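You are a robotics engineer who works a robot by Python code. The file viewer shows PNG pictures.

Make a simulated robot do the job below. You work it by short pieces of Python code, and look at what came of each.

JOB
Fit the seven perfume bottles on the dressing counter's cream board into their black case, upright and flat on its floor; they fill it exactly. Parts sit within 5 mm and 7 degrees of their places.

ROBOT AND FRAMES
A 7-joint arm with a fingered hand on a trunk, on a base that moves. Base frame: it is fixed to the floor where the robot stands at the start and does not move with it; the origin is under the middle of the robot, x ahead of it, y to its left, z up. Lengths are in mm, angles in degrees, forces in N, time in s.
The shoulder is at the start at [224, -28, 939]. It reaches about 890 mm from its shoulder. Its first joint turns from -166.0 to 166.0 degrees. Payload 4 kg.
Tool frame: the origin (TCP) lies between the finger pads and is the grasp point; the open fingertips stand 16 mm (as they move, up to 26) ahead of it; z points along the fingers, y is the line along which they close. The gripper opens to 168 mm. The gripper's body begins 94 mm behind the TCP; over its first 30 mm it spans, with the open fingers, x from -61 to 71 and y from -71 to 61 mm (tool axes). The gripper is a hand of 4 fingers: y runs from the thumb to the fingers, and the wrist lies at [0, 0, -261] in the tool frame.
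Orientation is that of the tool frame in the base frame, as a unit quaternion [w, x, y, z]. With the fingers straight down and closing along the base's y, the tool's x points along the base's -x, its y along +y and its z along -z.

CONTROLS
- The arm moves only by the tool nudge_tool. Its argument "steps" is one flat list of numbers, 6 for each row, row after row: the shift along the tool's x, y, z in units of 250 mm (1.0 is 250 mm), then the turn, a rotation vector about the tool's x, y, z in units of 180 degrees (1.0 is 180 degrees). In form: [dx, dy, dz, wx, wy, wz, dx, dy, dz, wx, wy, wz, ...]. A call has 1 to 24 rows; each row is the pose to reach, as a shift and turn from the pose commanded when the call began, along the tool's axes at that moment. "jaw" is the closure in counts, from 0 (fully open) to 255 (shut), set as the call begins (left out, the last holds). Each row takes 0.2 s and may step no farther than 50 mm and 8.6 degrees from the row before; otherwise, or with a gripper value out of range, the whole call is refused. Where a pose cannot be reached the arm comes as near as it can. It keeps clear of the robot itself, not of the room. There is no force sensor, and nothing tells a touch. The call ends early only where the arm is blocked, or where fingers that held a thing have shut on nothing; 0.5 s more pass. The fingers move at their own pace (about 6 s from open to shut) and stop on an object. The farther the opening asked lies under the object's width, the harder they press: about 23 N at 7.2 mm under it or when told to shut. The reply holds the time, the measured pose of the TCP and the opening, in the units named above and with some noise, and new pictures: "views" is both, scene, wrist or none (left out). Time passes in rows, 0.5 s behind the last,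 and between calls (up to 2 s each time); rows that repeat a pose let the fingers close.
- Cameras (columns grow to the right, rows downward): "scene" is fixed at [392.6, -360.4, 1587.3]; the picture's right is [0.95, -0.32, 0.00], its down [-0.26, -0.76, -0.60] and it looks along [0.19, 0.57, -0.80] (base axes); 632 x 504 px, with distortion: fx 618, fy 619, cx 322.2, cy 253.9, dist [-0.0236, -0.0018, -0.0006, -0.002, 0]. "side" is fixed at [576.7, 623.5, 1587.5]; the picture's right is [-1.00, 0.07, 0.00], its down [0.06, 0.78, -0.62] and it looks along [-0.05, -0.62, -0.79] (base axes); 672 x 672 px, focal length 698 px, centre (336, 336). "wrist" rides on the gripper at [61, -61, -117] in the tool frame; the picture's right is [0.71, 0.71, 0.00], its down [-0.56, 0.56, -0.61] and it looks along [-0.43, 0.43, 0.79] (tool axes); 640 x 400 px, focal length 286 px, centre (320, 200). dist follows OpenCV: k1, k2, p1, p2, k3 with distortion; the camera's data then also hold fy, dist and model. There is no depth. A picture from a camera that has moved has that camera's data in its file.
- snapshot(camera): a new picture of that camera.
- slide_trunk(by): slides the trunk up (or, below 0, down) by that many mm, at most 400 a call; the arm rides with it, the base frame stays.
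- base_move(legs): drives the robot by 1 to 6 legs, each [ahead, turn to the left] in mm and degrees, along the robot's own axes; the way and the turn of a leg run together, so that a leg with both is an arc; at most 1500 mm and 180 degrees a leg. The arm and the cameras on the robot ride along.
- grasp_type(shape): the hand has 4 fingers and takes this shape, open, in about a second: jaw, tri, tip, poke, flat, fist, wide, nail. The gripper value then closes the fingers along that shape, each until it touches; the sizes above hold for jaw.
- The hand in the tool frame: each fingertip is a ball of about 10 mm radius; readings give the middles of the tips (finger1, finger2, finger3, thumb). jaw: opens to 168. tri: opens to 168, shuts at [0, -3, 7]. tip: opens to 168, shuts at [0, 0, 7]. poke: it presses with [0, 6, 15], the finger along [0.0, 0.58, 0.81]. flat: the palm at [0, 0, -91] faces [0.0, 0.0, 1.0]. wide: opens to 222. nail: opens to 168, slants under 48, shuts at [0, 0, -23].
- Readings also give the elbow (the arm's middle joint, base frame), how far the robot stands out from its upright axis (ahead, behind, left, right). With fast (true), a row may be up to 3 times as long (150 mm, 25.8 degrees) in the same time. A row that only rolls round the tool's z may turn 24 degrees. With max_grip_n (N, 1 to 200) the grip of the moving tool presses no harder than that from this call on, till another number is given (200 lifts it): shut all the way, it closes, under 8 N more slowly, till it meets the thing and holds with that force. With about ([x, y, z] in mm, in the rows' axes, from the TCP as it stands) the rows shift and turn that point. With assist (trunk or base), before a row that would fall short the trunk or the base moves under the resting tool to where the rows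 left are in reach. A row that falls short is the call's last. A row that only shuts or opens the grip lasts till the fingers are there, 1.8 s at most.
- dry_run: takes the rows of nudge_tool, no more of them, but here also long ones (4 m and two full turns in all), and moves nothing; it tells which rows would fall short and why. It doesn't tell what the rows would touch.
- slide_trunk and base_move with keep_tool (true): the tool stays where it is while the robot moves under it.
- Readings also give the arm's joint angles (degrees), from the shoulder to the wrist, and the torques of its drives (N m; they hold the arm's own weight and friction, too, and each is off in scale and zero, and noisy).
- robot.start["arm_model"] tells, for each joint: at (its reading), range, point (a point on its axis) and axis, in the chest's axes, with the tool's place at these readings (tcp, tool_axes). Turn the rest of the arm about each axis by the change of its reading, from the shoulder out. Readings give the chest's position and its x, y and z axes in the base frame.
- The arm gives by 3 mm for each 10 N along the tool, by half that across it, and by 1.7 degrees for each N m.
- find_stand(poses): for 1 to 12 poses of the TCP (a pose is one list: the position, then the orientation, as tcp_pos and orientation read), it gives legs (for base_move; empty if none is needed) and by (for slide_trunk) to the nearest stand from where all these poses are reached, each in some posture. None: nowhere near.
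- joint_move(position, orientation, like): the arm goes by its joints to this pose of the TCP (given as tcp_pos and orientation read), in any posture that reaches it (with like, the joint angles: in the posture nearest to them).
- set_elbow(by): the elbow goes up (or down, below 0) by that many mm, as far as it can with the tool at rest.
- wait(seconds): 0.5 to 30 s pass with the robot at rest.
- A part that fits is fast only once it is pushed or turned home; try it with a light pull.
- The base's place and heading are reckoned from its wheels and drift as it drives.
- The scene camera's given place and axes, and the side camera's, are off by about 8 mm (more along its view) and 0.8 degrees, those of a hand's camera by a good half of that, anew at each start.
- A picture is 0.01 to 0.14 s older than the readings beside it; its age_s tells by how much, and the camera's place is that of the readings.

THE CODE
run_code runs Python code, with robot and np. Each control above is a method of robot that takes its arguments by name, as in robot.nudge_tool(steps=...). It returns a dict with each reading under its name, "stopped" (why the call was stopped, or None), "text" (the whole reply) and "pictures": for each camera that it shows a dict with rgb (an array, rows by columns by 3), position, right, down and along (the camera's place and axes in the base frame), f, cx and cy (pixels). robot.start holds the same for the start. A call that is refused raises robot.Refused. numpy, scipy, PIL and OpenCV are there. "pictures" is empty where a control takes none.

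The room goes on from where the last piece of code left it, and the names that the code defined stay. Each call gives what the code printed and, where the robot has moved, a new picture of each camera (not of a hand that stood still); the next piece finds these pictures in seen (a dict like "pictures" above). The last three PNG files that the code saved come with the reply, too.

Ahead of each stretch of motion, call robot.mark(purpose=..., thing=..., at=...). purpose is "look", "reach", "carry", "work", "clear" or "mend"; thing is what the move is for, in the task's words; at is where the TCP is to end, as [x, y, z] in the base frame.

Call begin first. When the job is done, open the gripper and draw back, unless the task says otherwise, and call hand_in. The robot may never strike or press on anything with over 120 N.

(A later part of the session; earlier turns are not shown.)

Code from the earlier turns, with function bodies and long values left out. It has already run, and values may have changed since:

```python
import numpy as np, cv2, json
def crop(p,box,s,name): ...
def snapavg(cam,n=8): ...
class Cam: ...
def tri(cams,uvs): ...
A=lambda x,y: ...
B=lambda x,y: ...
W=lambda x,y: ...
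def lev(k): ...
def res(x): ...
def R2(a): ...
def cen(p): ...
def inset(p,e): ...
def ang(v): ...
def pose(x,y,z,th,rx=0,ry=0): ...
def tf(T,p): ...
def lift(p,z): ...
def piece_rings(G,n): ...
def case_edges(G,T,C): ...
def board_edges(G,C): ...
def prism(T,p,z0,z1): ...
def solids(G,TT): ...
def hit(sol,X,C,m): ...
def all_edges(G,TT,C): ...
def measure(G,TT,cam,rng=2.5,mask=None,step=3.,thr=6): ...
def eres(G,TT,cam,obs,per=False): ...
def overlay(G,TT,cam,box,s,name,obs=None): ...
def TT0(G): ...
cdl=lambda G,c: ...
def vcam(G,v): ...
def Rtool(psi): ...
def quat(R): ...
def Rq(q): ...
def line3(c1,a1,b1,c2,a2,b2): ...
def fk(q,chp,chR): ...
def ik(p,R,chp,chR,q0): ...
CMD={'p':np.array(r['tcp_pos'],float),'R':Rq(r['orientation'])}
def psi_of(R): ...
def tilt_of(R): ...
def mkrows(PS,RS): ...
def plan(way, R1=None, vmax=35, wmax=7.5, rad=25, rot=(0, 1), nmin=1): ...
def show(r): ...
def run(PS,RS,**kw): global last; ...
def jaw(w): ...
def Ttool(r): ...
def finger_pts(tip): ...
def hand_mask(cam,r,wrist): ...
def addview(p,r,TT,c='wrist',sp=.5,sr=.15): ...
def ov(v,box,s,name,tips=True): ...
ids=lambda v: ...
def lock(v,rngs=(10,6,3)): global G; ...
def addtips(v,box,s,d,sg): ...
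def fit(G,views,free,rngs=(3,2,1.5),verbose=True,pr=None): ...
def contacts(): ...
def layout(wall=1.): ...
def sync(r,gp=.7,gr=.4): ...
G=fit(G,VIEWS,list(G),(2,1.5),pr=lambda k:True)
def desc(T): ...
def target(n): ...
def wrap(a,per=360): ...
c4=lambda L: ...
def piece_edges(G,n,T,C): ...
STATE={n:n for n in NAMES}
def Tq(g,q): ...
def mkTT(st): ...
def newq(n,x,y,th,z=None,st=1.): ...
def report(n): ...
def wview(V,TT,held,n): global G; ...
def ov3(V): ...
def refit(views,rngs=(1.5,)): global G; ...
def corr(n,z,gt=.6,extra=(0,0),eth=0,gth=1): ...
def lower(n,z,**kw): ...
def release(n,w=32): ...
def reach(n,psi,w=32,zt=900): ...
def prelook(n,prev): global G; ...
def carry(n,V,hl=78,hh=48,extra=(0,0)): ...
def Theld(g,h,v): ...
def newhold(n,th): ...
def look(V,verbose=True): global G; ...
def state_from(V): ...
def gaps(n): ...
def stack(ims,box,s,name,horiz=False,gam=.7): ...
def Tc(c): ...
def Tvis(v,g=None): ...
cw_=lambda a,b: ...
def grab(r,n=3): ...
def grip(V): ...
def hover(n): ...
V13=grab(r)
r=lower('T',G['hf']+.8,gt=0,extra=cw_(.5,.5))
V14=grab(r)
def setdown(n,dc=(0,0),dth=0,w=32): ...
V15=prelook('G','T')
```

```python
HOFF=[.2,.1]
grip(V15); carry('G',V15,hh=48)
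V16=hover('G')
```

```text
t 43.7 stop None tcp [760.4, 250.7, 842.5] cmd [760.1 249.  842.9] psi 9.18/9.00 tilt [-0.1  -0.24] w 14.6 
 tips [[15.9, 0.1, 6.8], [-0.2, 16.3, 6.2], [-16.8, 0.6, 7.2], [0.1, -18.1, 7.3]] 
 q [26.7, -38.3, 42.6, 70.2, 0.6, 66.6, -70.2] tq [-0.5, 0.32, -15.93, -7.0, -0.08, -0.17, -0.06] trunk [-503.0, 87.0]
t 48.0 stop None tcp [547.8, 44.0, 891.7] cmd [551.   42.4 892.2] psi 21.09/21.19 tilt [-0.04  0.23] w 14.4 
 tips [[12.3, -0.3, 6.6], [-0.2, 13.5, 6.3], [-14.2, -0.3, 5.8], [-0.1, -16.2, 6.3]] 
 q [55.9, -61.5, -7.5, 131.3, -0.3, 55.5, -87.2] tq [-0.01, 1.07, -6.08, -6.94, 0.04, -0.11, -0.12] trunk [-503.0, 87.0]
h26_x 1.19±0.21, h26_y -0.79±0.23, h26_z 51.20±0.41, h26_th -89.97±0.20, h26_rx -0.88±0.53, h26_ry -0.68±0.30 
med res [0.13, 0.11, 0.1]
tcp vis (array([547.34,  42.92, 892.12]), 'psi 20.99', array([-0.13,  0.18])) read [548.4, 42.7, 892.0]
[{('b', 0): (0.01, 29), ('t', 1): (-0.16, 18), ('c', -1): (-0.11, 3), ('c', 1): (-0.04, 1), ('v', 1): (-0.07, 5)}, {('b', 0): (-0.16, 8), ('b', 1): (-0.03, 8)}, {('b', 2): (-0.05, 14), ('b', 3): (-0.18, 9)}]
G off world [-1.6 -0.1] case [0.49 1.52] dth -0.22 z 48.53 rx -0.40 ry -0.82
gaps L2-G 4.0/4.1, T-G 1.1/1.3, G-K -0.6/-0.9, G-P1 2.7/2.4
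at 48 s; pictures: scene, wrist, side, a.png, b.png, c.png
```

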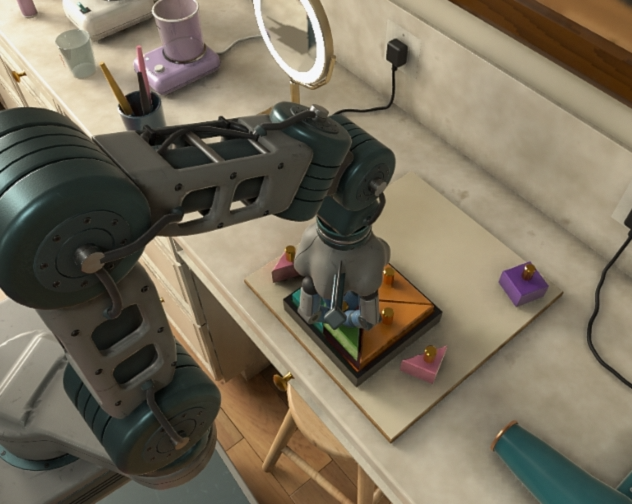

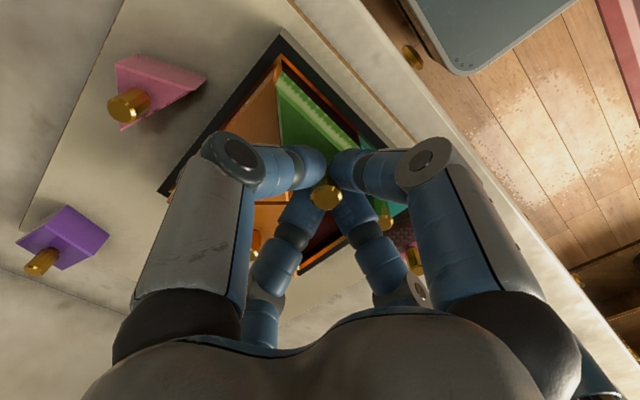

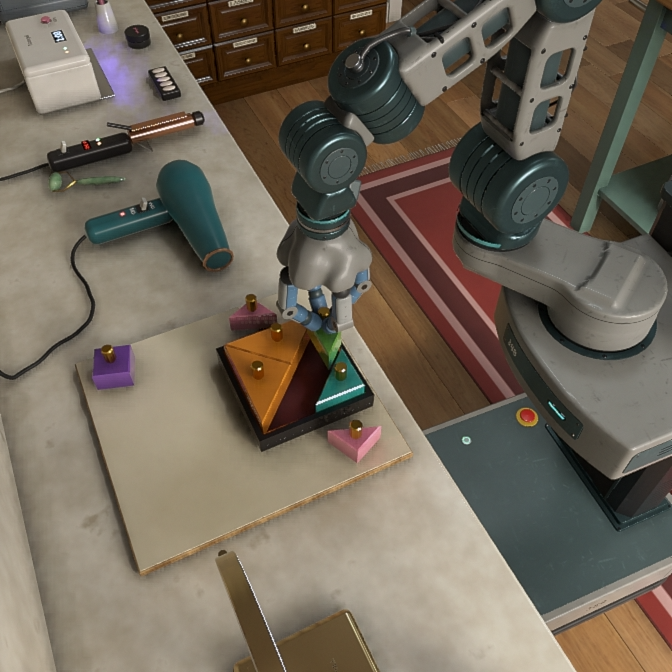

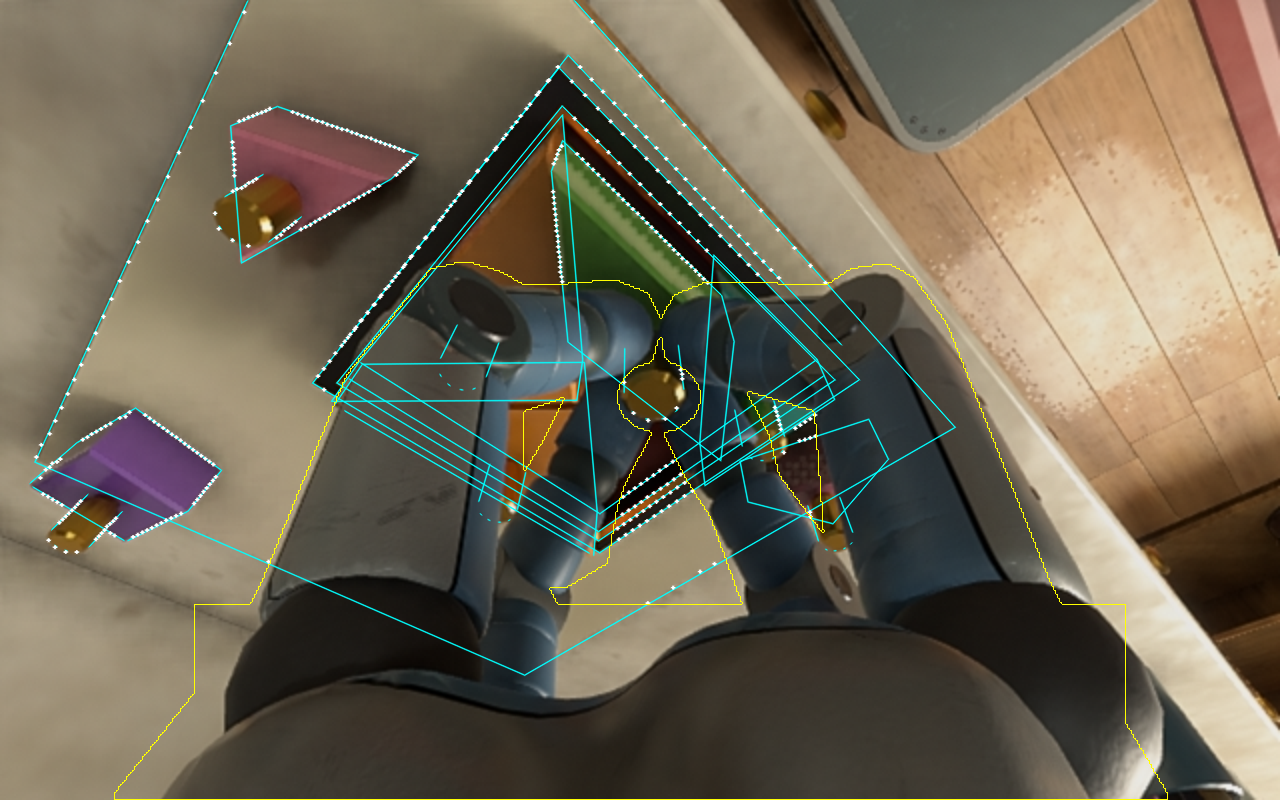

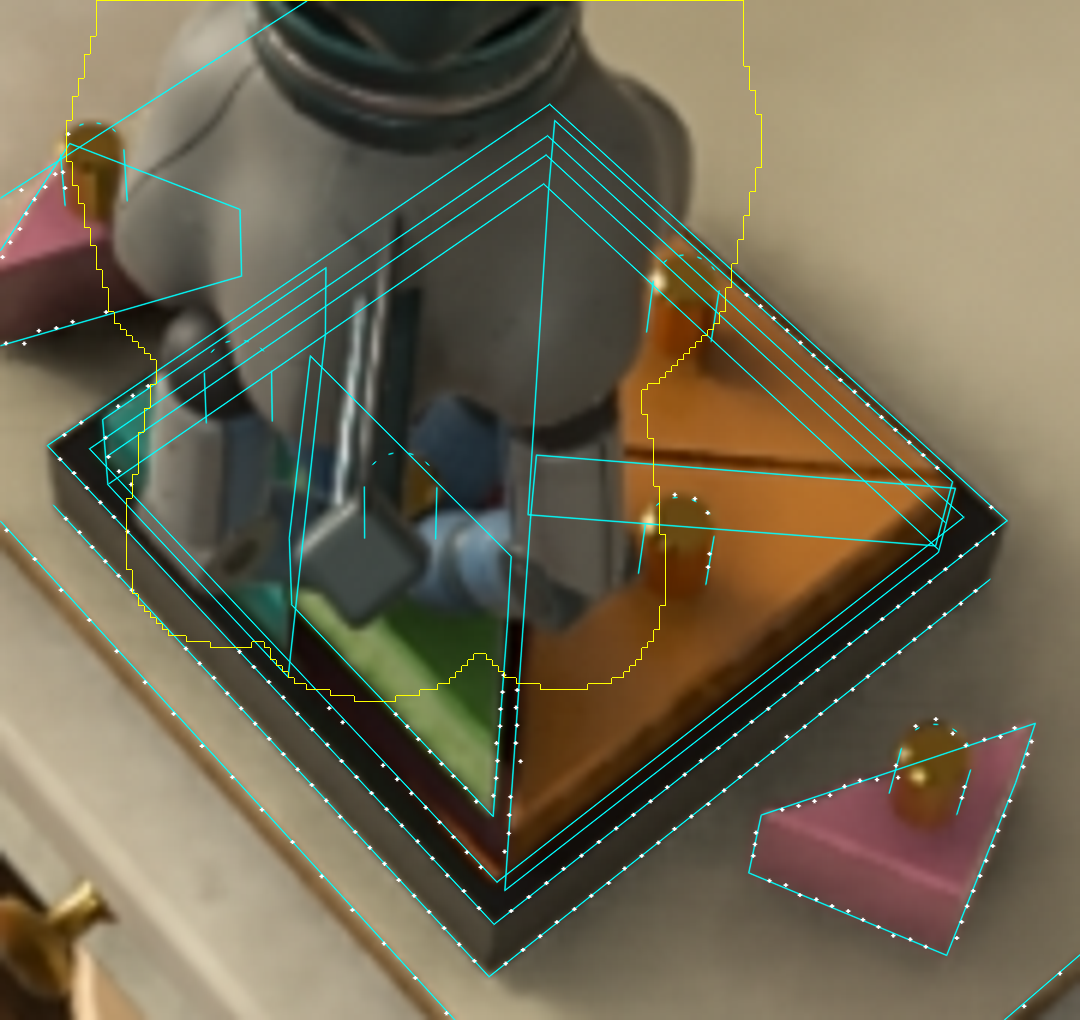

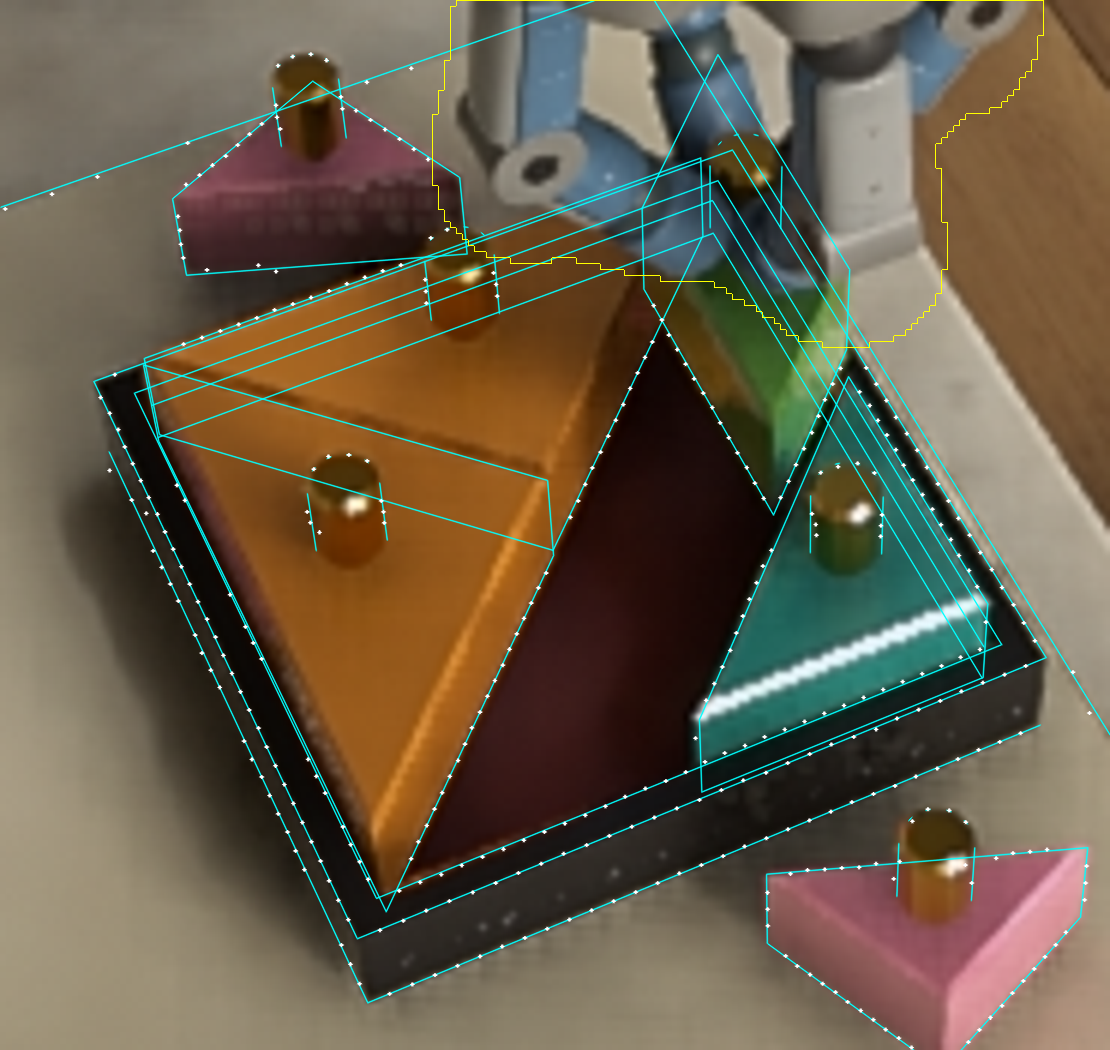

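```python
r=lower('G',29.5,gt=.7,extra=cw_(0,.3))
V17=grab(r); look(V17); gaps('G'); stack([V17['side']],(205,290,385,460),6,'a.png')
```

```text
t 49.7 stop None tcp [551.1, 43.7, 871.6] cmd [552.8  42.2 873.2] psi 21.45/21.41 tilt [-0.65  0.34] w 14.4 
 tips [[12.3, -0.3, 6.6], [-0.2, 13.5, 6.3], [-14.2, -0.3, 5.8], [-0.1, -16.2, 6.3]] 
 q [55.8, -60.6, -4.2, 132.2, -0.9, 51.7, -88.1] tq [0.33, 0.24, -6.99, -6.09, 0.01, 0.0, -0.04] trunk [-503.0, 87.0]
h26_x 1.27±0.17, h26_y -0.94±0.19, h26_z 51.16±0.30, h26_th -90.10±0.15, h26_rx -0.63±0.44, h26_ry -0.66±0.23 
med res [0.13, 0.11, 0.12, 0.14, 0.12, 0.12]
tcp vis (array([550.71,  42.62, 872.83]), 'psi 21.48', array([-0.64,  0.32])) read [551.0, 42.7, 872.6]
[{('b', 0): (0.01, 29), ('t', 1): (-0.02, 18), ('c', -1): (-0.46, 2), ('v', 1): (-0.14, 2)}, {('b', 0): (-0.12, 7), ('t', 1): (0.18, 4), ('v', 1): (-0.02, 1)}, {('b', 2): (-0.12, 14)}]
G off world [ 1.36 -0.2 ] case [-0.68 -1.19] dth 0.14 z 29.25 rx -0.03 ry -0.20
gaps L2-G 1.3/1.1, T-G 3.8/3.7, G-K 2.0/2.1, G-P1 -0.2/0.0
at 50 s; pictures: scene, wrist, side, a.png
```

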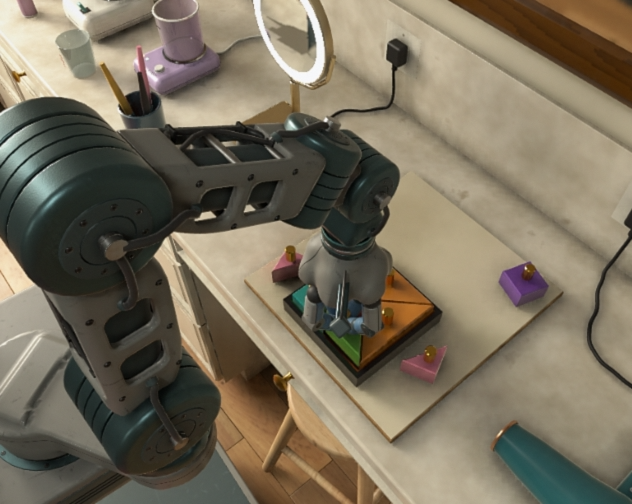

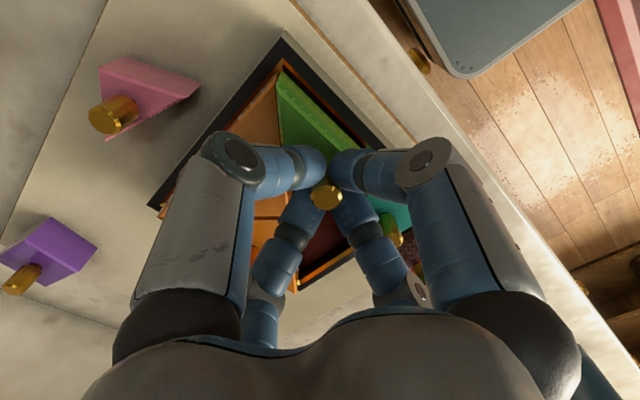

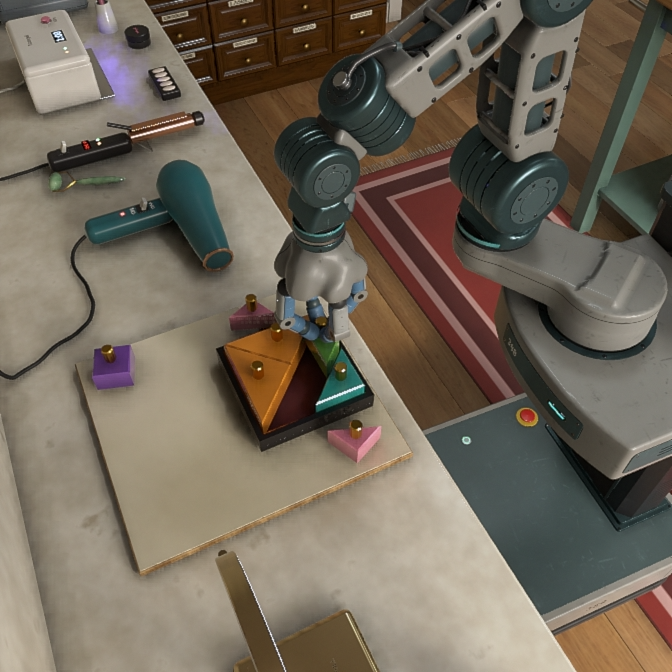

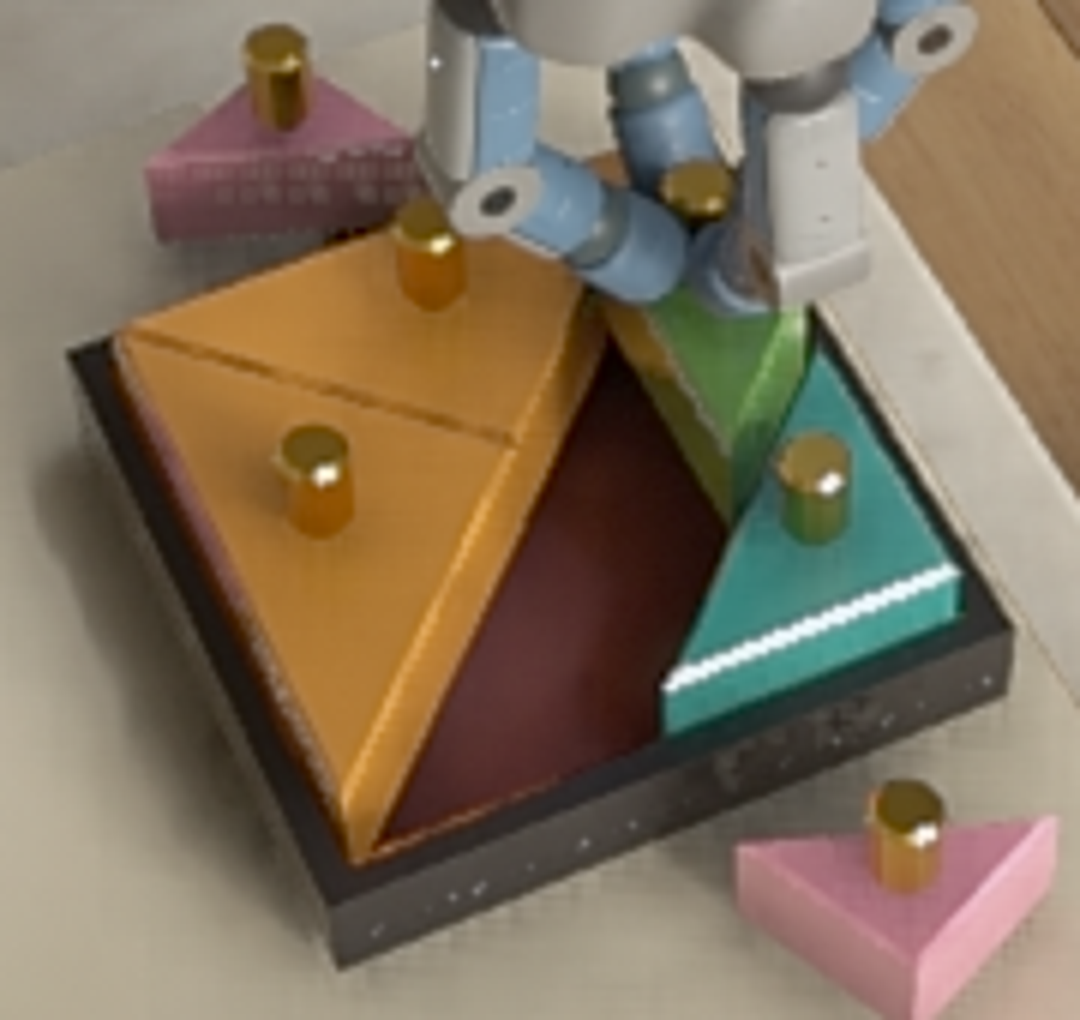

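```python
r=lower('G',G['hf']+1.5,gt=0,extra=cw_(0,.7))
V18=grab(r); look(V18); gaps('G'); stack([V18['side']],(205,290,385,460),6,'a.png')
```

```text
t 51.4 stop None tcp [548.8, 43.3, 854.8] cmd [550.8  42.1 857.3] psi 21.45/21.27 tilt [-0.65  0.34] w 14.3 
 tips [[12.3, -0.3, 6.6], [-0.2, 13.5, 6.3], [-14.2, -0.3, 5.8], [-0.1, -16.2, 6.3]] 
 q [58.6, -64.6, -0.8, 132.2, -0.8, 48.4, -87.1] tq [-0.18, 0.74, -7.39, -6.11, 0.03, 0.0, -0.11] trunk [-503.0, 87.0]
h26_x 1.32±0.16, h26_y -0.95±0.17, h26_z 51.17±0.27, h26_th -90.11±0.14, h26_rx -0.65±0.39, h26_ry -0.61±0.21 
med res [0.13, 0.12, 0.12, 0.14, 0.12, 0.12, 0.16, 0.11, 0.1]
tcp vis (array([549.23,  43.37, 856.2 ]), 'psi 21.49', array([-0.61,  0.28])) read [549.5, 44.4, 856.2]
[{('t', 1): (-0.12, 18), ('c', -1): (-0.47, 2), ('v', 1): (-0.0, 3)}, {('t', 1): (0.25, 4), ('v', 1): (-0.06, 2)}, {('b', 2): (-0.11, 12)}]
G off world [-0.08  0.5 ] case [ 0.49 -0.11] dth 0.14 z 12.61 rx -0.10 ry -0.20
gaps L2-G 2.9/2.7, T-G 2.2/2.1, G-K 0.9/1.1, G-P1 0.9/1.1
at 51 s; pictures: scene, wrist, side, a.png
```

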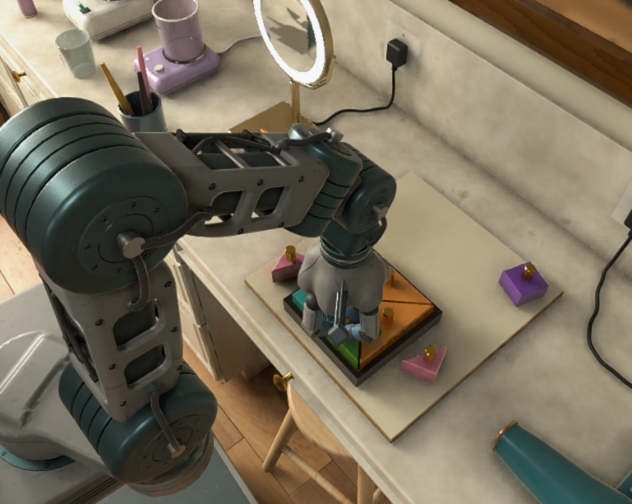

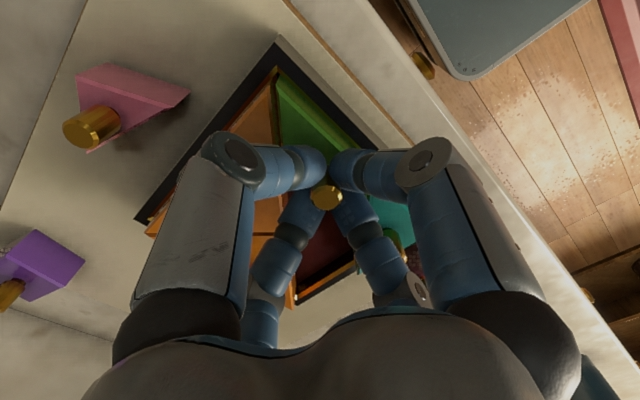

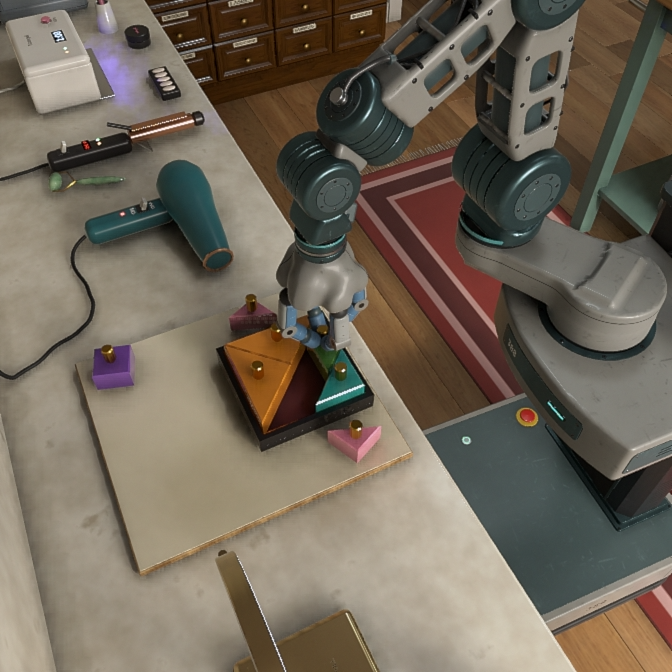

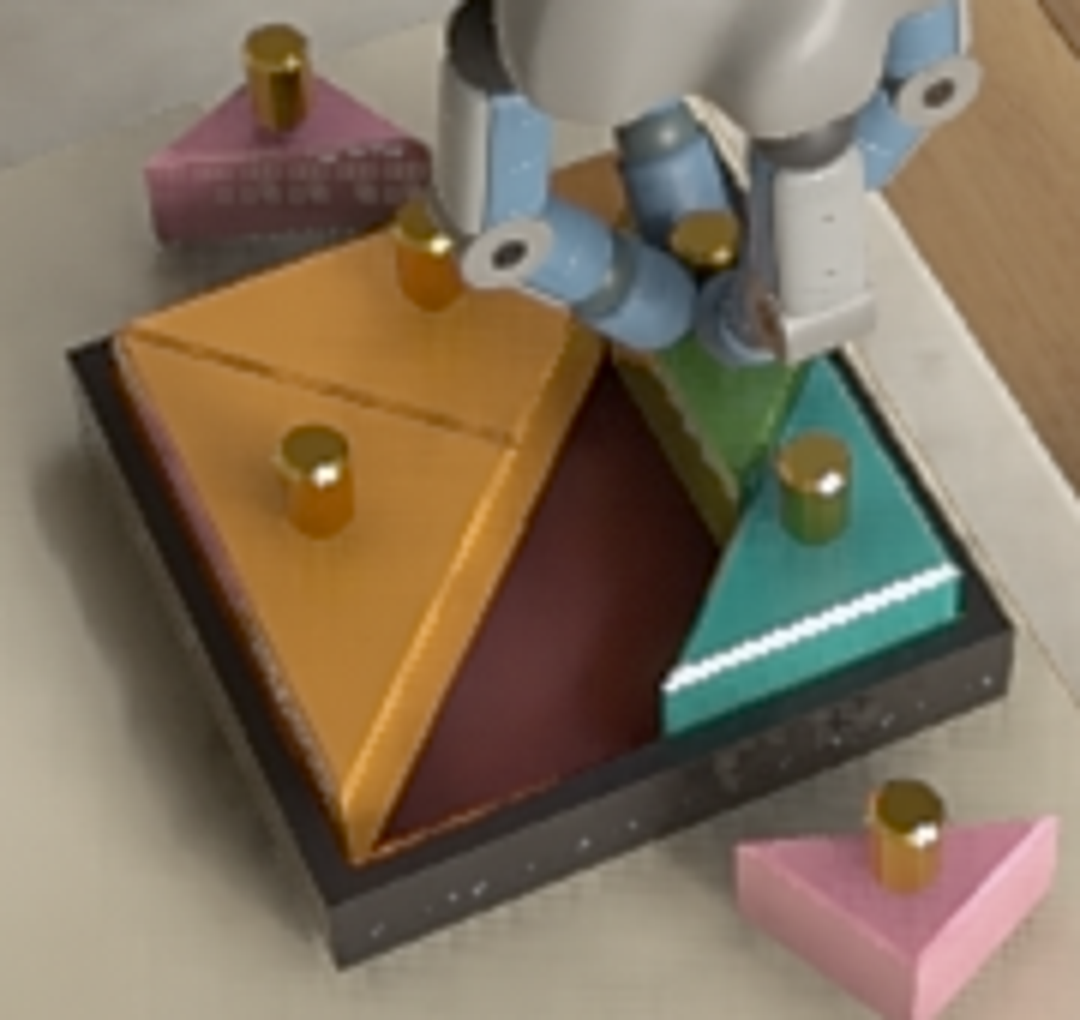

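```python
def fclear(n,psi,rad,others):
    xy,_=target(n); best=99
    b,mi,t=finger_pts([rad,0,6.5]); pts=t+(mi-t)*np.linspace(0,1,30)[:,None]
    for k in range(4):
        P=xy+pts[:,:1]*R2(psi+90*k)[:,0]; z=51.3-pts[:,2]
        for m in others:
            q=STATE[m]; c=target(m)[0] if q==m else np.array([G[q+'x'],G[q+'y']])
            d=np.hypot(np.maximum(0,np.linalg.norm(P-c,axis=1)-8),np.maximum(0,z-56)); best=min(best,d.min()-11)
    return round(float(best),1)
for n,o in [('P2',['L1','L2','T','G']),('P1',['L1','L2','T','G','P2']),('S',['L1','L2','T','G','P2','P1'])]:
    for rad in (15,22,26): print(n,rad,[(ps,fclear(n,ps,rad,o)) for ps in range(-15,75,5)])
setdown('G',(-.4,.9),-.14)
reach('P2',42)
V19=prelook('P2','G'); gaps(None); ov3(V19)
```

```text
P2 15 [(-15, 23.9), (-10, 24.5), (-5, 21.7), (0, 19.0), (5, 16.3), (10, 13.9), (15, 11.7), (20, 10.0), (25, 8.8), (30, 8.1), (35, 8.1), (40, 8.6), (45, 9.7), (50, 11.3), (55, 13.3), (60, 15.7), (65, 18.3), (70, 21.1)]
P2 22 [(-15, 22.6), (-10, 23.4), (-5, 20.2), (0, 17.1), (5, 14.0), (10, 11.1), (15, 8.6), (20, 6.5), (25, 5.0), (30, 4.2), (35, 4.1), (40, 4.7), (45, 6.1), (50, 8.0), (55, 10.5), (60, 13.3), (65, 16.3), (70, 19.4)]
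P2 26 [(-15, 22.1), (-10, 22.9), (-5, 19.5), (0, 16.1), (5, 12.8), (10, 9.7), (15, 6.9), (20, 4.5), (25, 2.8), (30, 1.9), (35, 1.8), (40, 2.5), (45, 4.1), (50, 6.3), (55, 9.0), (60, 12.0), (65, 15.3), (70, 18.7)]
P1 15 [(-15, -4.8), (-10, -2.6), (-5, -0.3), (0, 2.1), (5, 4.3), (10, 3.5), (15, 1.2), (20, -1.1), (25, -3.4), (30, -5.7), (35, -7.7), (40, -9.4), (45, -10.2), (50, -10.6), (55, -10.5), (60, -10.1), (65, -8.8), (70, -7.0)]
P1 22 [(-15, -5.5), (-10, -2.9), (-5, -0.4), (0, 2.0), (5, 4.3), (10, 3.5), (15, 1.2), (20, -1.3), (25, -3.8), (30, -6.5), (35, -9.3), (40, -11.0), (45, -11.0), (50, -11.0), (55, -11.0), (60, -11.0), (65, -11.0), (70, -8.3)]
P1 26 [(-15, -5.5), (-10, -2.9), (-5, -0.4), (0, 2.0), (5, 4.3), (10, 3.5), (15, 1.2), (20, -1.3), (25, -3.8), (30, -6.5), (35, -9.3), (40, -11.0), (45, -11.0), (50, -11.0), (55, -11.0), (60, -11.0), (65, -11.0), (70, -8.3)]
S 15 [(-15, -4.9), (-10, -4.9), (-5, -4.3), (0, -3.2), (5, -1.6), (10, 0.4), (15, 1.1), (20, 2.3), (25, 3.8), (30, 1.5), (35, -0.7), (40, -2.5), (45, -3.8), (50, -4.7), (55, -5.0), (60, -4.7), (65, -3.8), (70, -4.3)]
S 22 [(-15, -9.3), (-10, -9.3), (-5, -8.4), (0, -6.7), (5, -4.5), (10, -3.8), (15, -2.9), (20, -1.3), (25, 0.9), (30, -0.4), (35, -3.2), (40, -5.7), (45, -7.6), (50, -9.0), (55, -9.4), (60, -8.9), (65, -7.6), (70, -8.4)]
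S 26 [(-15, -11.0), (-10, -11.0), (-5, -10.7), (0, -8.4), (5, -6.4), (10, -6.2), (15, -5.1), (20, -3.2), (25, -0.6), (30, -1.0), (35, -4.1), (40, -7.1), (45, -9.6), (50, -10.8), (55, -11.0), (60, -10.8), (65, -9.5), (70, -10.6)]
t 52.1 stop None tcp [548.0, 42.3, 854.4] cmd [550.1  41.4 856.2] psi 21.09/21.13 tilt [-0.65  0.35] w 14.5 
 tips [[12.3, -0.3, 6.6], [-0.2, 13.5, 6.3], [-14.2, -0.3, 5.8], [-0.1, -16.2, 6.3]] 
 q [58.7, -64.5, -0.8, 132.4, -0.8, 48.2, -86.7] tq [-0.04, 0.38, -7.33, -5.32, 0.26, 0.13, -0.08] trunk [-503.0, 87.0]
t 53.1 stop None tcp [547.8, 42.0, 854.4] cmd [550.1  41.4 856.2] psi 21.09/21.13 tilt [-0.65  0.35] w 34.6 
 tips [[25.1, 0.3, 6.9], [-0.5, 25.0, 5.3], [-26.9, 0.6, 6.3], [0.2, -25.4, 5.5]] 
 q [58.8, -64.5, -0.9, 132.4, -0.8, 48.2, -86.7] tq [0.0, 0.44, -7.05, -5.57, -0.03, -0.01, -0.04] trunk [-503.0, 87.0]
t 55.4 stop None tcp [644.6, -30.5, 843.2] cmd [647.1 -31.6 844.4] psi 41.73/42.00 tilt [-0.04  0.11] w 34.6 
 tips [[26.1, 0.6, 5.9], [-0.1, 25.8, 5.9], [-26.9, 0.6, 6.3], [0.6, -24.9, 6.3]] 
 q [62.6, -52.3, 15.9, 113.2, -0.4, 50.1, -123.9] tq [0.53, 0.09, -10.81, -5.52, 0.05, -0.1, -0.07] trunk [-503.0, 87.0]
q3L1_x 638.49±0.14, q3L1_y 94.97±0.28, q3L1_th 111.47±0.25, q20L2_x 612.14±0.21, q20L2_y 33.51±0.25, q20L2_th 21.12±0.23, q25T_x 531.66±0.18, q25T_y 105.16±0.29, q25T_th 65.98±0.34, q30G_x 550.11±0.15, q30G_y 42.03±0.31, q30G_th -69.14±0.31 
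med res [0.12, 0.12, 0.12]
L1 off world [0.9  0.03] case [-0.3  -0.84] dth 0.23
L2 off world [ 1.24 -0.8 ] case [-1.2  -0.87] dth -0.12
T off world [-1.35  0.36] case [0.83 1.13] dth -0.26
G off world [-0.85 -0.39] case [-0.06  0.93] dth -0.38
to cap [ 2.18 -1.5   0.21] (array([644.94, -30.08, 844.19]), 'psi 41.75', array([-0.12,  0.09]))
gaps L1-K -0.4/0.1, L1-S 1.9/2.1, L1-P2 1.7/1.9, L1-L2 1.4/2.0, L2-K -0.3/-0.6, L2-G 3.2/3.4, L2-P1 2.7/2.6, T-S 2.5/2.3, T-G 2.2/2.3, T-K 0.2/-0.1, T-K -0.2/-0.5, S-P1 1.2/1.2, S-P2 1.2/1.2, G-K 0.0/-0.5, G-P1 2.1/1.7, P2-K 0.8/0.8
at 55 s; pictures: scene, wrist, side, a.png, b.png, c.png
```

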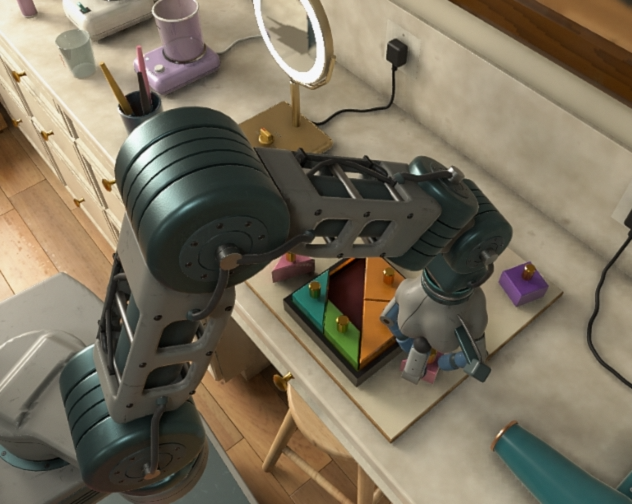

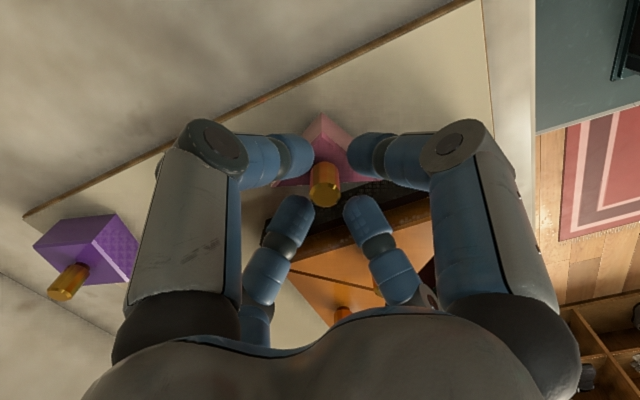

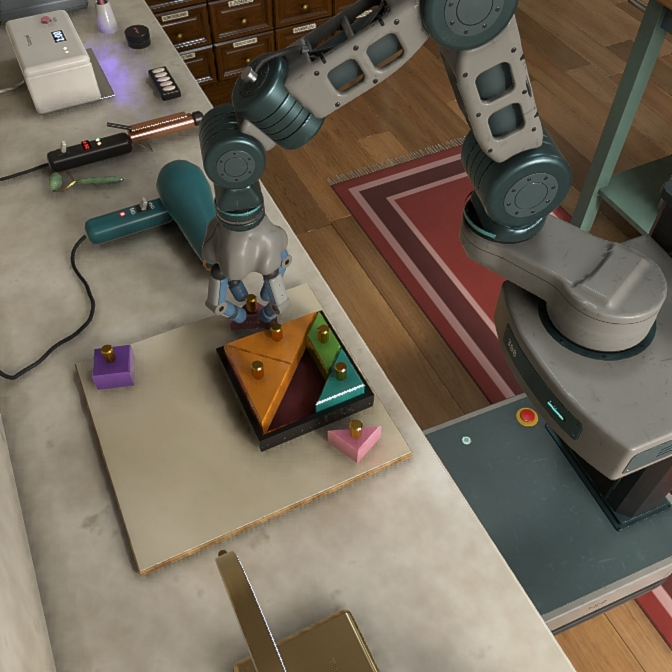

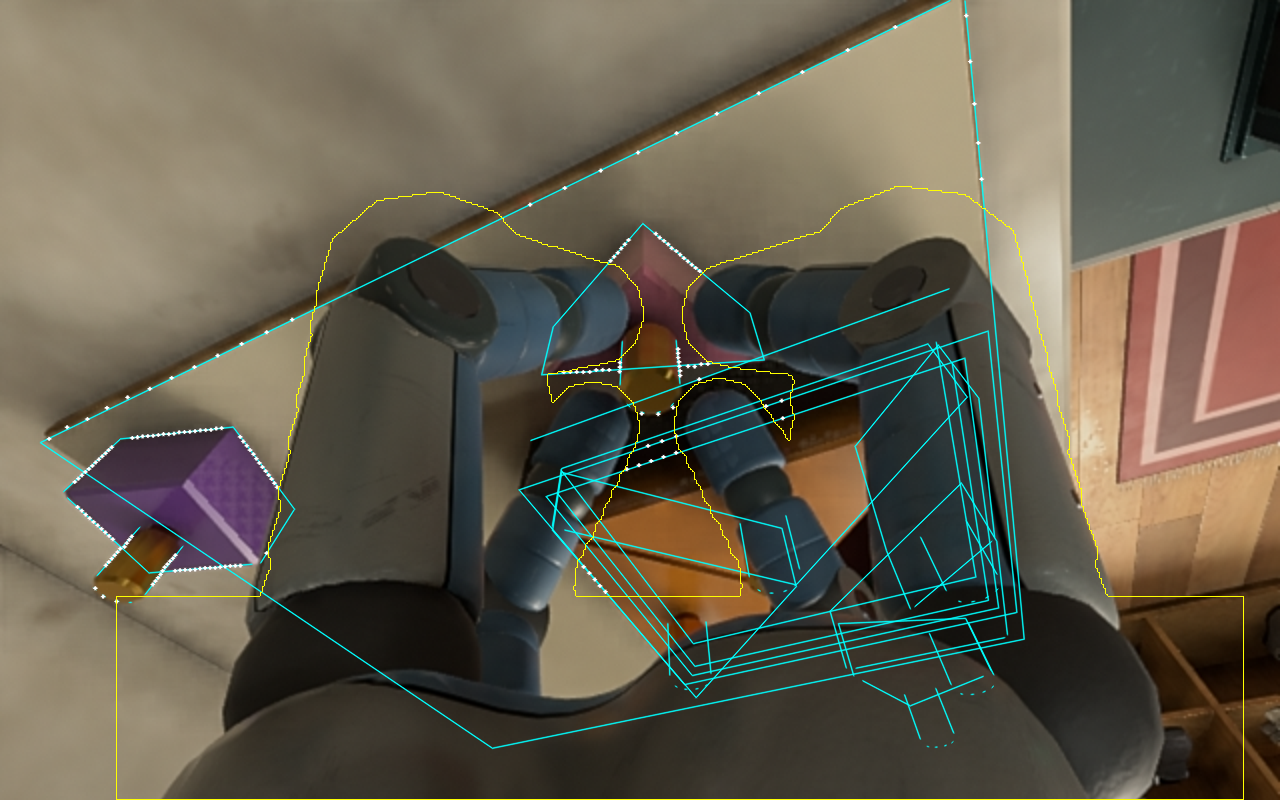

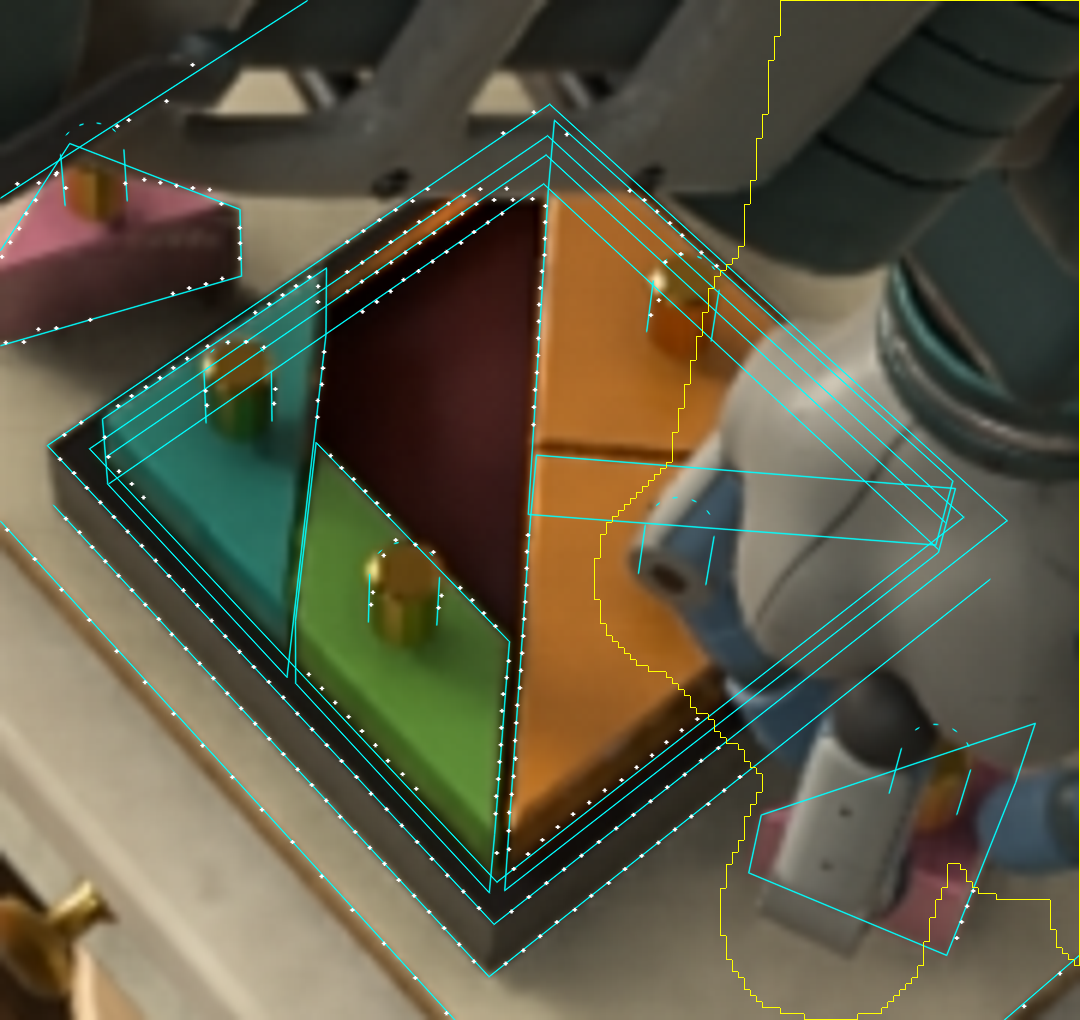

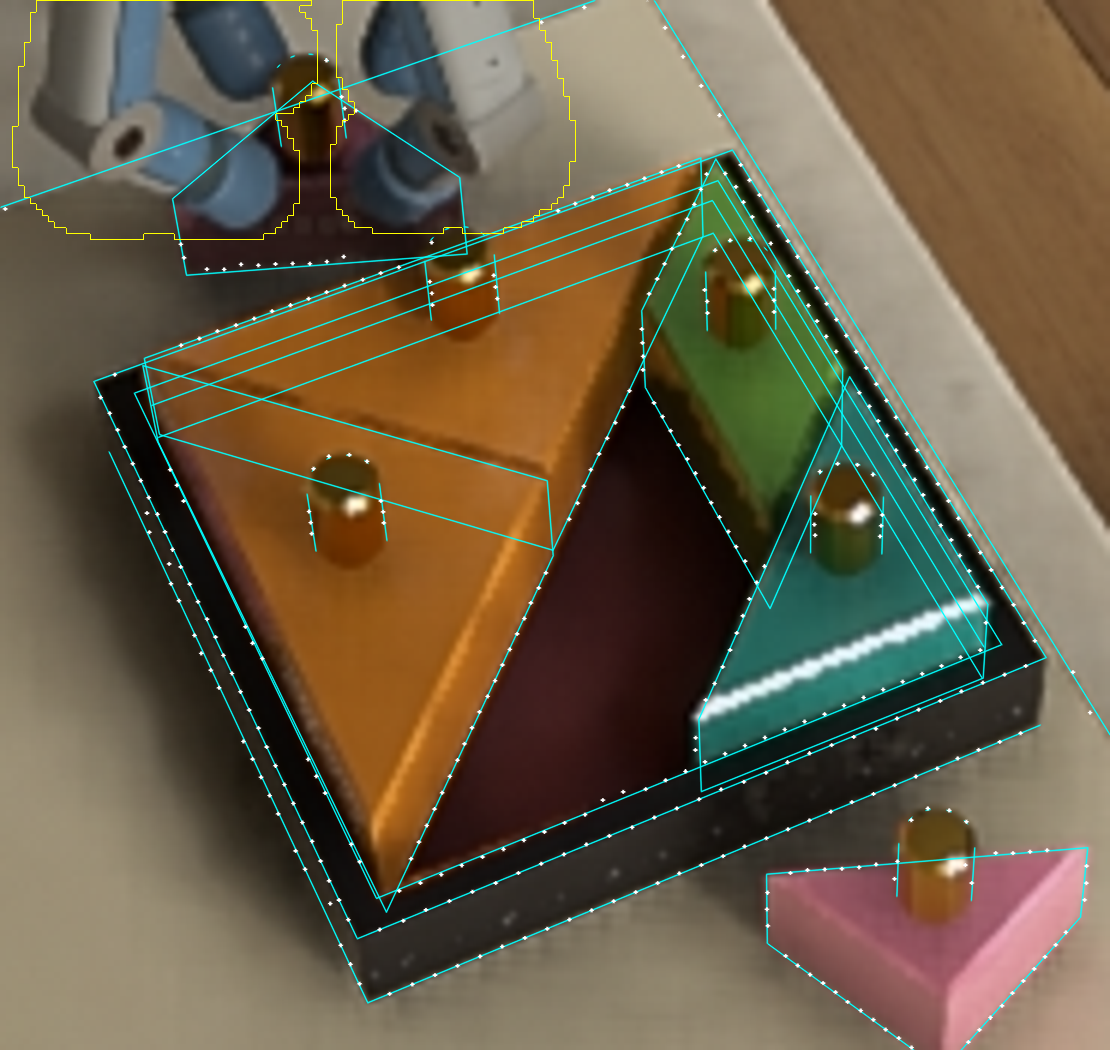

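```python
grip(V19); carry('P2',V19,hh=48)
V20=hover('P2')
def fclear(n,psi,rad,others,dz=0,off=(0,0)):
    xy=target(n)[0]+off; best=(99,'')
    b,mi,t=finger_pts([rad,0,6.5]); pts=t+(mi-t)*np.linspace(0,1,30)[:,None]
    for k in range(4):
        P=xy+pts[:,:1]*R2(psi+90*k)[:,0]; z=51.3+dz-pts[:,2]
        for m in others:
            q=STATE[m]; c=target(m)[0] if (q==m or q+'z' in G) else np.array([G[q+'x'],G[q+'y']])
            d=np.hypot(np.maximum(0,np.linalg.norm(P-c,axis=1)-8),np.maximum(0,z-56)); best=min(best,(round(float(d.min()-11),1),m))
    return best
B5=['L1','L2','T','G','P2']
for n,o in [('P1',B5),('S',B5+['P1']),('S',B5),('P1',B5+['S'])]:
    for dz in (0,3,5): print(n,len(o),dz,[(rad,max((fclear(n,ps,rad,o,dz),ps) for ps in range(-15,75))) for rad in (15,20,23)])
```

```text
t 56.5 stop None tcp [646.3, -30.4, 843.0] cmd [649.2 -33.3 844.4] psi 41.58/42.00 tilt [-0.04  0.11] w 16.8 
 tips [[16.2, 0.1, 6.6], [-0.3, 17.1, 6.0], [-16.3, 0.1, 6.7], [0.3, -17.7, 6.6]] 
 q [62.7, -52.0, 16.1, 112.9, -0.4, 50.2, -124.2] tq [0.24, 0.59, -10.72, -5.78, 0.01, -0.01, -0.08] trunk [-503.0, 87.0]
t 59.8 stop None tcp [605.4, 145.2, 893.7] cmd [605.4 145.5 892.2] psi 61.75/61.99 tilt [-0.22  0.14] w 14.7 
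 tips [[13.9, -0.8, 5.8], [-0.2, 13.2, 4.6], [-14.7, -0.6, 6.7], [0.3, -15.9, 5.6]] 
 q [46.2, -61.3, 7.9, 112.9, 0.0, 58.5, -118.8] tq [0.47, 0.55, -10.01, -6.4, -0.06, -0.04, -0.07] trunk [-503.0, 87.0]
h31_x 0.26±0.23, h31_y -0.26±0.29, h31_z 50.78±0.30, h31_th 141.42±0.49, h31_rx -1.23±0.46, h31_ry -0.88±0.34 
med res [0.22, 0.12, 0.1]
tcp vis (array([606.9 , 144.9 , 892.06]), 'psi 61.89', array([0.27, 0.44])) read [607.7, 145.3, 893.3]
[{('b', 1): (-0.0, 15), ('b', 2): (0.01, 10), ('c', -1): (0.4, 2), ('c', 1): (-0.16, 1)}, {('t', 0): (-0.02, 1), ('b', 1): (0.51, 7), ('v', 1): (-0.12, 3), ('v', 2): (-0.18, 2)}, {('b', 0): (0.0, 17), ('v', 0): (0.5, 1)}]
P2 off world [3.24 0.03] case [-1.15 -3.03] dth 2.06 z 48.90 rx 0.63 ry -1.78
gaps L1-P2 -0.1/-1.6, S-P2 3.0/1.4, P2-K 0.8/3.2
P1 5 0 [(15, ((5.6, 'G'), 7)), (20, ((5.6, 'G'), 7)), (23, ((5.6, 'G'), 7))]
P1 5 3 [(15, ((5.6, 'G'), 7)), (20, ((5.6, 'G'), 7)), (23, ((5.6, 'G'), 7))]
P1 5 5 [(15, ((5.8, 'G'), 7)), (20, ((5.6, 'G'), 7)), (23, ((5.6, 'G'), 7))]
S 6 0 [(15, ((3.8, 'P2'), 25)), (20, ((2.2, 'P2'), 26)), (23, ((1.2, 'P2'), 27))]
S 6 3 [(15, ((5.2, 'P2'), 24)), (20, ((3.3, 'T'), 25)), (23, ((2.2, 'P2'), 26))]
S 6 5 [(15, ((6.2, 'T'), 23)), (20, ((3.9, 'T'), 24)), (23, ((2.9, 'T'), 25))]
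S 5 0 [(15, ((3.8, 'P2'), 25)), (20, ((2.2, 'P2'), 26)), (23, ((1.2, 'P2'), 27))]
S 5 3 [(15, ((5.2, 'P2'), 24)), (20, ((3.3, 'T'), 25)), (23, ((2.2, 'P2'), 26))]
S 5 5 [(15, ((6.2, 'T'), 23)), (20, ((3.9, 'T'), 24)), (23, ((2.9, 'T'), 25))]
P1 6 0 [(15, ((2.2, 'S'), 14)), (20, ((1.4, 'S'), 15)), (23, ((1.3, 'G'), 16))]
P1 6 3 [(15, ((2.9, 'S'), 13)), (20, ((1.8, 'G'), 15)), (23, ((1.4, 'S'), 15))]
P1 6 5 [(15, ((3.4, 'S'), 12)), (20, ((2.3, 'S'), 14)), (23, ((1.8, 'G'), 15))]
at 60 s; pictures: scene, wrist, side, a.png, b.png, c.png
```

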